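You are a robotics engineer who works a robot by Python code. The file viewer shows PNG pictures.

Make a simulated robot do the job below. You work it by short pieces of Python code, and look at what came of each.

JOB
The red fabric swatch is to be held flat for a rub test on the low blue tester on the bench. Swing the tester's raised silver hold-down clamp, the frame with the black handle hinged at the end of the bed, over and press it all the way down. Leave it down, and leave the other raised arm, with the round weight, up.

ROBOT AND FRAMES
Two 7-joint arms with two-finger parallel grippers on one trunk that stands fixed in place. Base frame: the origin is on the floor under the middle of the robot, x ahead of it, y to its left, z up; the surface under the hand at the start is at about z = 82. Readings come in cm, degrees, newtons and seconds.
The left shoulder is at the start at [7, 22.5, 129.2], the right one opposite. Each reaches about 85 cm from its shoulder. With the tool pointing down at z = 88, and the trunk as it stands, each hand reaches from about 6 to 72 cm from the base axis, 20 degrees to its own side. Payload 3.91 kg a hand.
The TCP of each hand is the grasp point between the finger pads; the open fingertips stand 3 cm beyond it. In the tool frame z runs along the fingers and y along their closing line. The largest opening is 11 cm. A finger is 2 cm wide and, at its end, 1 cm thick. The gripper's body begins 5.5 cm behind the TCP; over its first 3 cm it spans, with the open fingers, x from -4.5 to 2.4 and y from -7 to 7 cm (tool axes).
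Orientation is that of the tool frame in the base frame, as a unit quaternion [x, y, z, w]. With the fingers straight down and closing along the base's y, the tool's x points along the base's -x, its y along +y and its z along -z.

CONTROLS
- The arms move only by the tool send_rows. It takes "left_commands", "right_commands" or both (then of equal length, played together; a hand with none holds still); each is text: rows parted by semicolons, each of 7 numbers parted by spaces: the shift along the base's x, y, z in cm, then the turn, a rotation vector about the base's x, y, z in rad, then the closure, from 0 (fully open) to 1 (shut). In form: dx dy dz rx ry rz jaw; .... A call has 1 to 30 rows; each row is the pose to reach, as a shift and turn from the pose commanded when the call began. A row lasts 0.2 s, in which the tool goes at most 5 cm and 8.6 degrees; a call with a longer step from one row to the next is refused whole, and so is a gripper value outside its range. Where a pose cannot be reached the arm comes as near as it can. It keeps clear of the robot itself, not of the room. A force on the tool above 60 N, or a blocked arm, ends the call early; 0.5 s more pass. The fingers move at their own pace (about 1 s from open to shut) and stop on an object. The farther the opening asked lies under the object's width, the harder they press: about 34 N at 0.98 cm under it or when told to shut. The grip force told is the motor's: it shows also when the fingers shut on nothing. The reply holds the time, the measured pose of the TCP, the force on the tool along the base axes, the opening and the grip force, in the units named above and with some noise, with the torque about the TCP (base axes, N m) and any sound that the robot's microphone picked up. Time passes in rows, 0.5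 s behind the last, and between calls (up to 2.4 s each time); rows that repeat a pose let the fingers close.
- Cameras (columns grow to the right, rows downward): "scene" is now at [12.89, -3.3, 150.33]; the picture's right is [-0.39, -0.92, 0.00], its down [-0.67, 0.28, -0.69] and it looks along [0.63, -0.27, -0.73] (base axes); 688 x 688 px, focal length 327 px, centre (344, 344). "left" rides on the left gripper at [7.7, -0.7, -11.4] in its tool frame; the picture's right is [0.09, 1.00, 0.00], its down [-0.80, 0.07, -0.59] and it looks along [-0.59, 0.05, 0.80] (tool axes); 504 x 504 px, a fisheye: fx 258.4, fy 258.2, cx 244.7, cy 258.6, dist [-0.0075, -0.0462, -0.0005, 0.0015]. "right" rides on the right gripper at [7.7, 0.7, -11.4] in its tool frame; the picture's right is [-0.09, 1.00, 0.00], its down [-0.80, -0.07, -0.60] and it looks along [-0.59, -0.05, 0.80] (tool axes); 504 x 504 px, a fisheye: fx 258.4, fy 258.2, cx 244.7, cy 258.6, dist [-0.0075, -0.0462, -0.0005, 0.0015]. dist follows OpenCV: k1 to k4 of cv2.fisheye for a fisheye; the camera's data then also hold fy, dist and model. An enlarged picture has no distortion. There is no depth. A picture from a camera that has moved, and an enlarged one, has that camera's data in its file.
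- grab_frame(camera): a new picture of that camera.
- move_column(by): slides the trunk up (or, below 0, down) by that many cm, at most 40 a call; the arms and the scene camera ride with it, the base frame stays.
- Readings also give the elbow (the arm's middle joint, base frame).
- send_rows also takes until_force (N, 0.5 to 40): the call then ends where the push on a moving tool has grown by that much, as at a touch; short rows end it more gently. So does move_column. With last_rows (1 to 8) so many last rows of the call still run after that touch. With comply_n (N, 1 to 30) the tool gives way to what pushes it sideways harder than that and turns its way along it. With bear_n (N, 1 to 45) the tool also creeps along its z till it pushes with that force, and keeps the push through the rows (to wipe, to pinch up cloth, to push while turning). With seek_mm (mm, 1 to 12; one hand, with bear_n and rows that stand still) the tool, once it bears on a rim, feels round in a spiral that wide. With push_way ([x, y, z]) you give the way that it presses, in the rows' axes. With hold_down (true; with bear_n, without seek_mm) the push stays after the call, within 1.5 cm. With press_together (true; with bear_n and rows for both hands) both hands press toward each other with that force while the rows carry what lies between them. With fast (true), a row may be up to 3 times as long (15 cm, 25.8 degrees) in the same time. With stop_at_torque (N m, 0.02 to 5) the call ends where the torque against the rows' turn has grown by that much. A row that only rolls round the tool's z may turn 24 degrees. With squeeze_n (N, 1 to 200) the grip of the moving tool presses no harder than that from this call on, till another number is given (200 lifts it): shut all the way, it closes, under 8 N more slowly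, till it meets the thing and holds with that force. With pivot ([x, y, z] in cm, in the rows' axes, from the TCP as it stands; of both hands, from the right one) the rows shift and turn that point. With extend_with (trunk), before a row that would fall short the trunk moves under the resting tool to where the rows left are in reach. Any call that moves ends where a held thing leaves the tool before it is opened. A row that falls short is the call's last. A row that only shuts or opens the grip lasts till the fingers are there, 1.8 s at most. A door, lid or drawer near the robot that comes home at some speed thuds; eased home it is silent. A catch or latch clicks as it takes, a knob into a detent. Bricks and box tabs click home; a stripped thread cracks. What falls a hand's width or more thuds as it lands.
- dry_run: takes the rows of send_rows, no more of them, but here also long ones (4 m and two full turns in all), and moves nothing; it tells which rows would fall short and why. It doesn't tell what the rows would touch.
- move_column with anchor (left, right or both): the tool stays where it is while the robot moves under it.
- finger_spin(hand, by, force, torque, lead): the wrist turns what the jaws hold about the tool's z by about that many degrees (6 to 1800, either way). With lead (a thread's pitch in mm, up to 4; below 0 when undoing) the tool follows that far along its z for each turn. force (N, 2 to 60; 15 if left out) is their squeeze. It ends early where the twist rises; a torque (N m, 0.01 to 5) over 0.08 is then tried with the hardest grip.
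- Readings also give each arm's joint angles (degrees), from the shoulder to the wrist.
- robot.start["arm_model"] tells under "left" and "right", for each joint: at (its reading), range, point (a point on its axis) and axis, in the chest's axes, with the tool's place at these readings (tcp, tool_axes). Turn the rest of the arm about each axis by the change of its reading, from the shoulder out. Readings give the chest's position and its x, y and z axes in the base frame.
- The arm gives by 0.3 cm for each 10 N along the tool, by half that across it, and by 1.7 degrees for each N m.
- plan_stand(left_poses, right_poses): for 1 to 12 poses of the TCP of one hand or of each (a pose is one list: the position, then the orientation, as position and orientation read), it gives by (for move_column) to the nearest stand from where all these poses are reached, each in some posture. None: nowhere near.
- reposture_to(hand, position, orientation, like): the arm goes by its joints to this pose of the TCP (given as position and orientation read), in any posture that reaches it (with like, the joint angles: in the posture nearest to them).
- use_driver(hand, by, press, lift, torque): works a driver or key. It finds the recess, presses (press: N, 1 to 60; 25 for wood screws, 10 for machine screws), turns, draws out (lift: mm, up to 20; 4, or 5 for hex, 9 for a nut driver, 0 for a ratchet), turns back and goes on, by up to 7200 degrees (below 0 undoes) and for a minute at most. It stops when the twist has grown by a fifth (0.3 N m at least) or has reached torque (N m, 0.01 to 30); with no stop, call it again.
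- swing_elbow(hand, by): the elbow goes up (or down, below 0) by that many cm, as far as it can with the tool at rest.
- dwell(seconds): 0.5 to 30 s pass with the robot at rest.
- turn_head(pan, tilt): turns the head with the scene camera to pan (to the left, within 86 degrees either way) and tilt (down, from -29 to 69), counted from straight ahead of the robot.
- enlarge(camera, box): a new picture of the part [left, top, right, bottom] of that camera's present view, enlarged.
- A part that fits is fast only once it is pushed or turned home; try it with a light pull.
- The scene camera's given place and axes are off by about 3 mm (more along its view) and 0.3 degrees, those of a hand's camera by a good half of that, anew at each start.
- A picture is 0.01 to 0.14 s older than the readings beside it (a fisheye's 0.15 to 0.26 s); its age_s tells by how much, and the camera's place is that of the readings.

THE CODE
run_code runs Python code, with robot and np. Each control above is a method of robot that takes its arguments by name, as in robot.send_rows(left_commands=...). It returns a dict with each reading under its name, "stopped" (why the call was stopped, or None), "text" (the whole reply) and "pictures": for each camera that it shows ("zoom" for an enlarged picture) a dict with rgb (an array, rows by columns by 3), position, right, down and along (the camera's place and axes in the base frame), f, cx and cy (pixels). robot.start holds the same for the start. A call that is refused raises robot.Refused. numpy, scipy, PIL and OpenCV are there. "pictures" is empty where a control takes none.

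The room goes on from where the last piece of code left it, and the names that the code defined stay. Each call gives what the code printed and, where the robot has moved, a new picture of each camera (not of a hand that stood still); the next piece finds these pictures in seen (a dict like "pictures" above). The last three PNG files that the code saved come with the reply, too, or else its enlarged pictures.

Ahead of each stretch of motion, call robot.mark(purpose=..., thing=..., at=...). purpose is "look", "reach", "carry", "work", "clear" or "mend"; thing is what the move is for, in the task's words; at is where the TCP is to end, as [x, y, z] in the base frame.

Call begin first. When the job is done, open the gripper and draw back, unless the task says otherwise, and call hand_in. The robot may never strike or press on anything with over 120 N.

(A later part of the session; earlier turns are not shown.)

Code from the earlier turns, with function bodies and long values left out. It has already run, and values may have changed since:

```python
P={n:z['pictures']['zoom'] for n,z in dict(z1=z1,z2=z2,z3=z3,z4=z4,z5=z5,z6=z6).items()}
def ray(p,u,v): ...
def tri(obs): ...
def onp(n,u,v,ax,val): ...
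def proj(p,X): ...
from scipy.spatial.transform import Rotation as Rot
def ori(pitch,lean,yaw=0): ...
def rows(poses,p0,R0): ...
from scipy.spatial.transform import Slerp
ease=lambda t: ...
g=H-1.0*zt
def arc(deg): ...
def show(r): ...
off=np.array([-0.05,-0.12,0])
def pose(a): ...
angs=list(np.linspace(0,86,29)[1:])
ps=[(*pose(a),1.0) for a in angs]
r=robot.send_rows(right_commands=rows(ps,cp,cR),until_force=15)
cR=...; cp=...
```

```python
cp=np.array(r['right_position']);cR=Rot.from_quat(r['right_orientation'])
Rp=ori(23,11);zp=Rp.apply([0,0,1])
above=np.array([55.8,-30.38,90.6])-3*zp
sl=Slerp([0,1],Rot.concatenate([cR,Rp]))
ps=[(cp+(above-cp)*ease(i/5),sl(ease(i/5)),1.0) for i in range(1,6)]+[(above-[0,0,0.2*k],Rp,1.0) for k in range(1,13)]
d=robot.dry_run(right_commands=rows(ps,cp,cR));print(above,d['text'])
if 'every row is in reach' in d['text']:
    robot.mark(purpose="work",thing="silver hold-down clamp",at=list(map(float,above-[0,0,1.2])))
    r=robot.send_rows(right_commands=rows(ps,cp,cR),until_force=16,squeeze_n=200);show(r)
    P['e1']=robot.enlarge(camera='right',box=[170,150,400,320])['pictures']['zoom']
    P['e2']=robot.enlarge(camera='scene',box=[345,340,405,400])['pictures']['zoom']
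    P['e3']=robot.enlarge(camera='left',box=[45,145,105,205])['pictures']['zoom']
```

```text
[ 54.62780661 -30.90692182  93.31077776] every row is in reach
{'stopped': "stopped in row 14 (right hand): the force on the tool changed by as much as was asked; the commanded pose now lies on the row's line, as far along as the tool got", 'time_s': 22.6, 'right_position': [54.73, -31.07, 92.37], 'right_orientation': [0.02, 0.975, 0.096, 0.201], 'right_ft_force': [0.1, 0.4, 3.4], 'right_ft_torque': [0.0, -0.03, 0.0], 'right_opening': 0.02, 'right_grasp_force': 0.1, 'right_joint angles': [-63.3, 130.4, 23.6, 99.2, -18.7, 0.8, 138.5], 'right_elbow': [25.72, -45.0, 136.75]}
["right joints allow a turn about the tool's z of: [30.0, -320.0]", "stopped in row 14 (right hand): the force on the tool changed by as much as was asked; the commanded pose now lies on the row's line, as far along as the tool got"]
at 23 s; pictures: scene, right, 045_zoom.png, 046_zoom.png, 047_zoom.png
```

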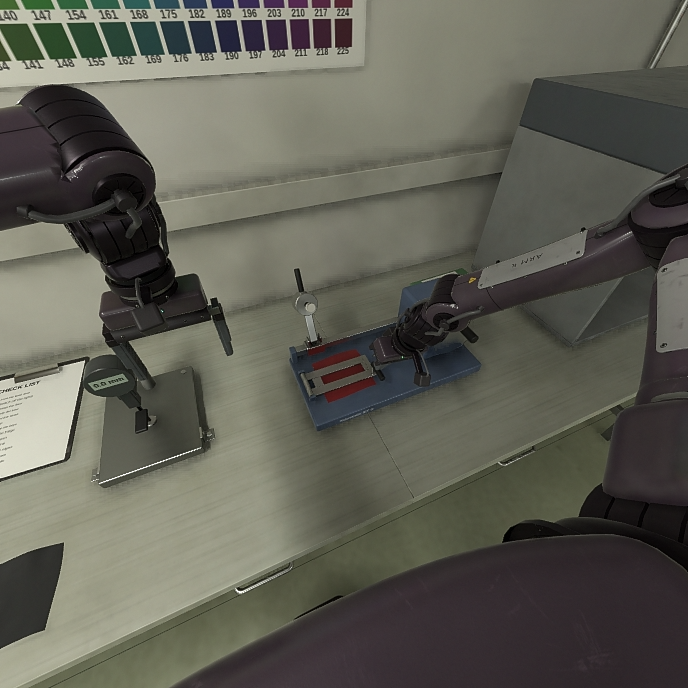

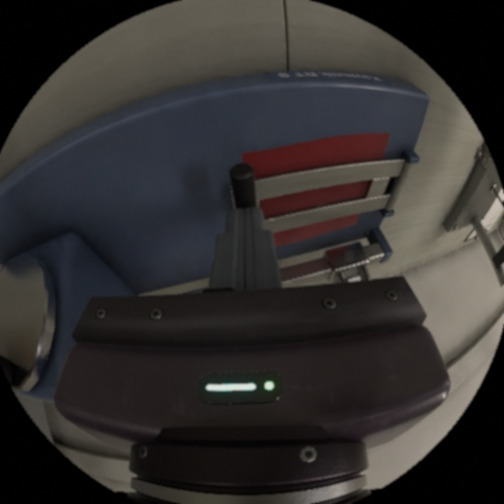

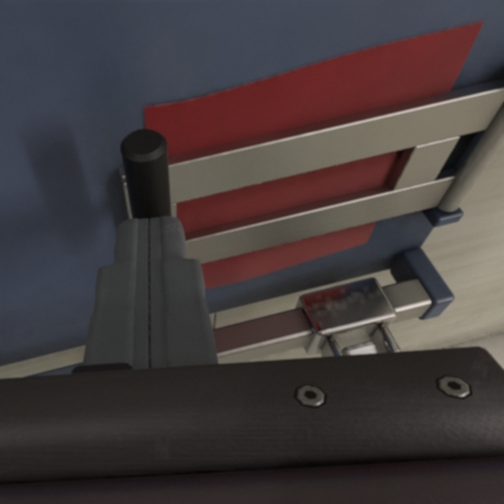

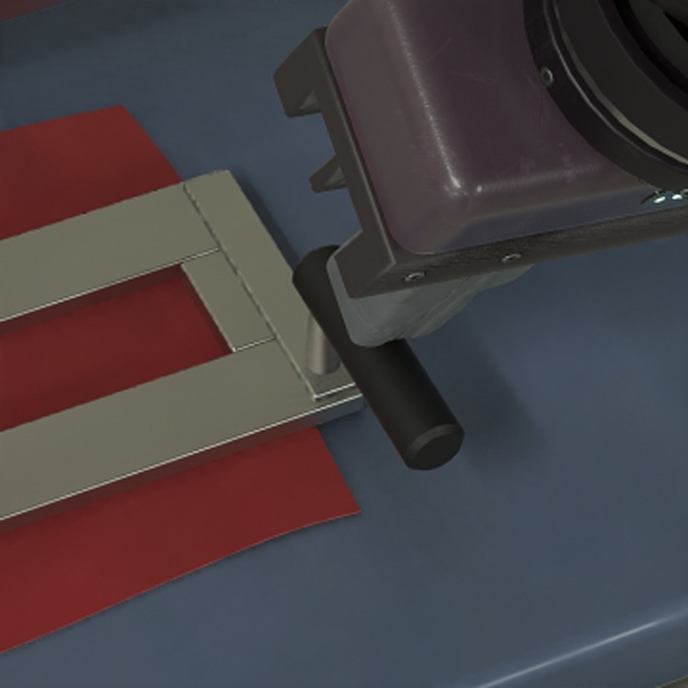

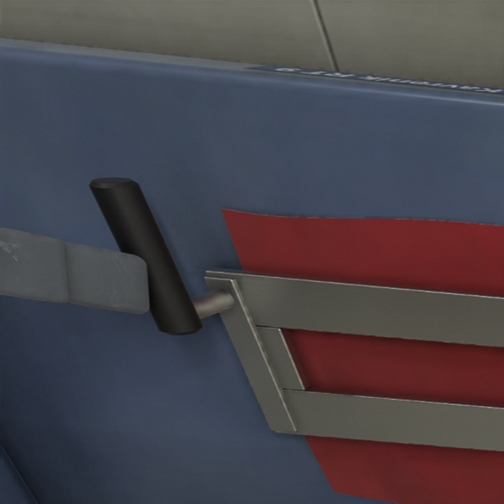

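```python
P['f1']=robot.enlarge(camera='scene',box=[290,325,404,439])['pictures']['zoom']
P['f2']=robot.enlarge(camera='left',box=[62,150,150,238])['pictures']['zoom']
P['f3']=robot.enlarge(camera='right',box=[220,100,430,240])['pictures']['zoom']
print([onp('c2',u,v,0,56.3) for u,v in[(198,470),(497,368)]])
print([onp('c2',u,v,0,49.2) for u,v in[(215,638),(680,451)]])
```

```text
[array([ 56.3 , -14.34,  86.13]), array([ 56.3 , -30.34,  86.06])]
[array([ 49.2 , -12.47,  83.21]), array([ 49.2 , -37.04,  84.43])]
at 23 s; pictures: 049_zoom.png, 050_zoom.png, 051_zoom.png
```

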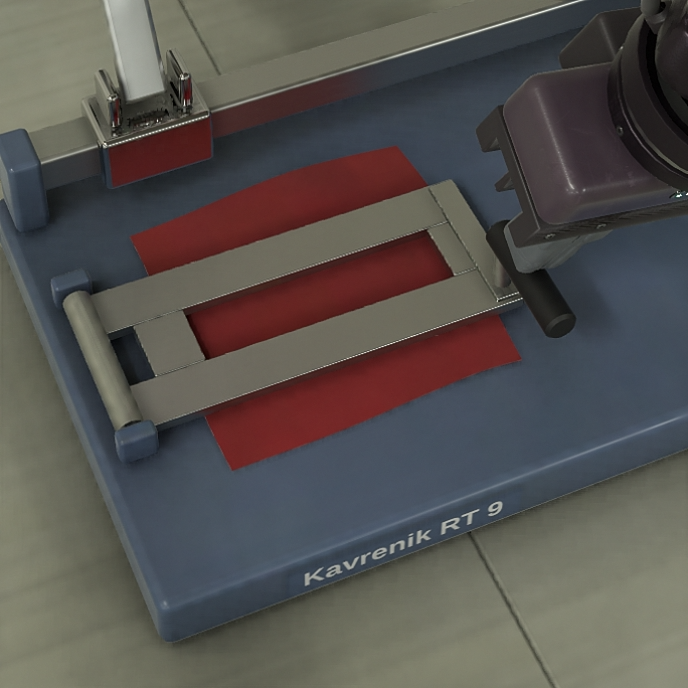

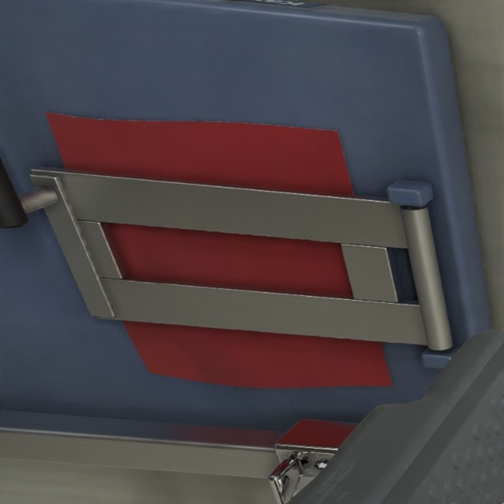

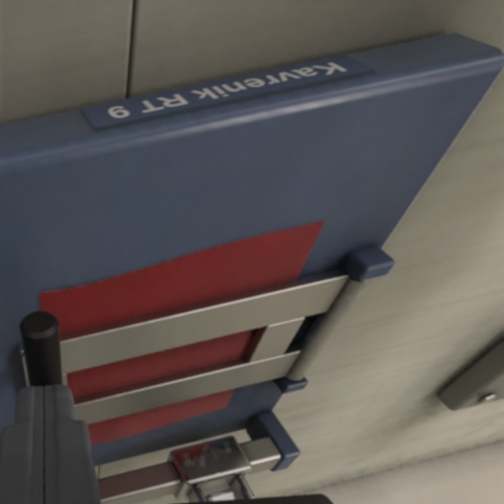

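```python
a=tri([('f1',205,358),('f2',341,242)]);b=tri([('f1',454,276),('f2',102,222)])
a2=tri([('f1',183,309),('f2',353,298)]);b2=tri([('f1',428,228),('f2',122,279)])
print(a,b,a2,b2)
cp=np.array(r['right_position']);cR=Rot.from_quat(r['right_orientation'])
end=cp+np.array([-10,-2,20]);ctrl=cp+np.array([-1,0,10])
N=12
ps=[]
for i in range(1,N+1):
    s=ease(i/N);ps.append(((1-s)**2*cp+2*s*(1-s)*ctrl+s*s*end,cR,float(np.clip(1-(i-2)/6,0,1))))
d=robot.dry_run(right_commands=rows(ps,cp,cR));print(d['text'])
if abs(a[0][2]-b[0][2])<0.35 and 'every row is in reach' in d['text']:
    robot.mark(purpose="clear",thing="silver hold-down clamp",at=list(map(float,end)))
    r=robot.send_rows(right_commands=rows(ps,cp,cR));show(r)
    P['g1']=robot.enlarge(camera="scene", box=[255,255,405,435])['pictures']['zoom']
    P['g2']=robot.enlarge(camera='scene',box=[345,340,405,400])['pictures']['zoom']
```

```text
(array([ 58.4 , -17.16,  86.17]), [0.16, 0.16]) (array([ 58.51, -28.29,  85.92]), [0.14, 0.14]) (array([ 61.17, -17.25,  86.1 ]), [0.11, 0.11]) (array([ 61.23, -28.36,  86.02]), [0.13, 0.13])
every row is in reach
{'stopped': None, 'time_s': 25.3, 'right_position': [44.91, -32.77, 112.55], 'right_orientation': [0.02, 0.975, 0.095, 0.202], 'right_ft_force': [0.5, -0.7, 0.1], 'right_ft_torque': [0.02, -0.02, -0.01], 'right_opening': 10.95, 'right_grasp_force': 0.0, 'right_joint angles': [1.9, 108.3, 3.0, 125.8, -57.4, 10.3, 135.6], 'right_elbow': [8.88, -50.99, 138.98]}
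["right joints allow a turn about the tool's z of: [40.0, -320.0]"]
at 25 s; pictures: scene, right, 054_zoom.png, 055_zoom.png
```

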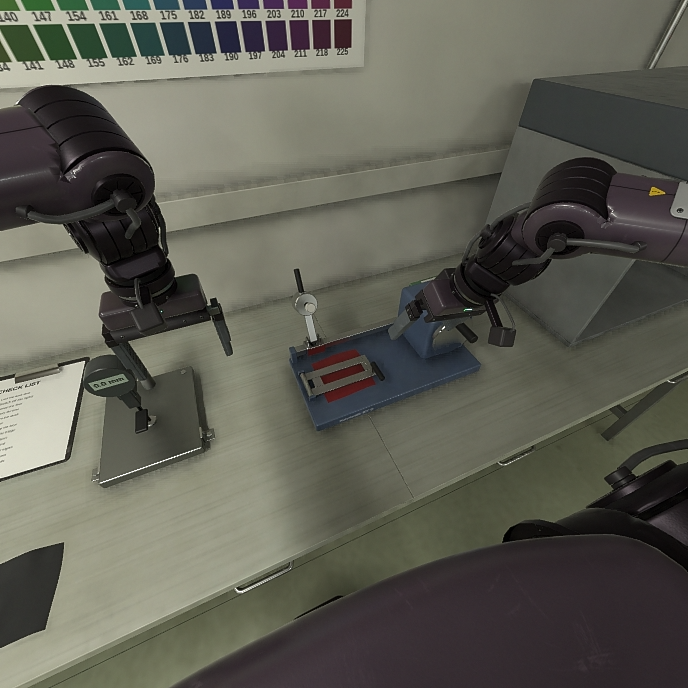

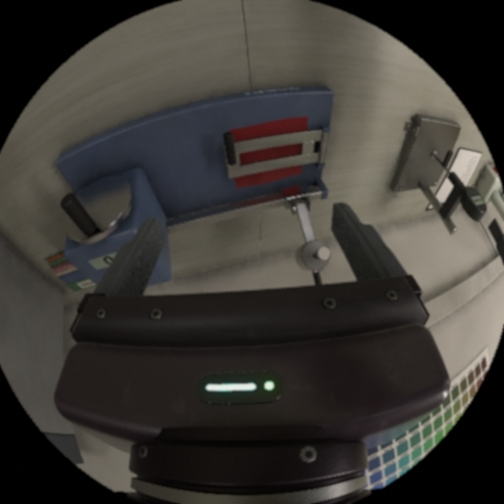

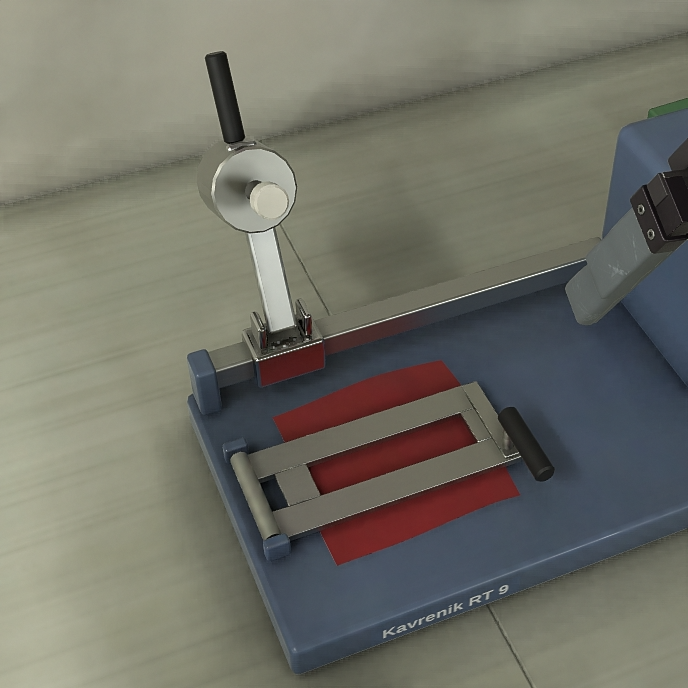

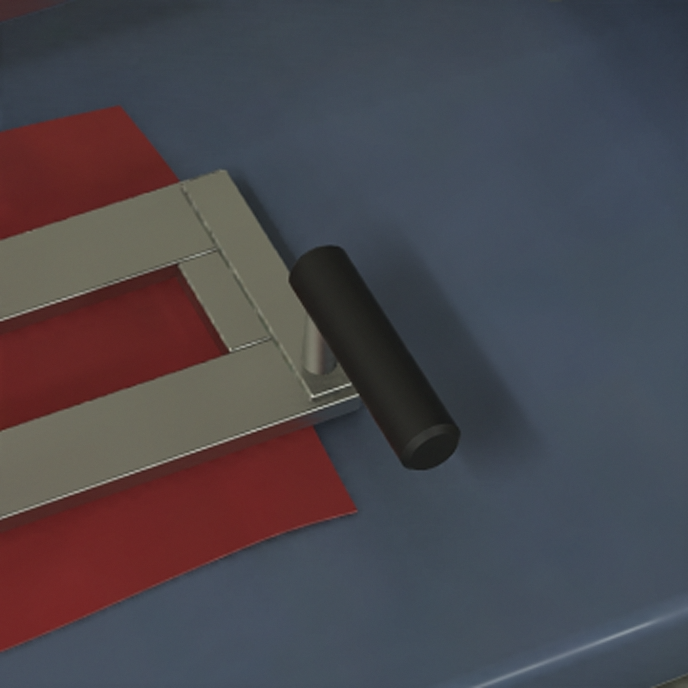

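Request:
hand_in()

```text
Handed in.
```

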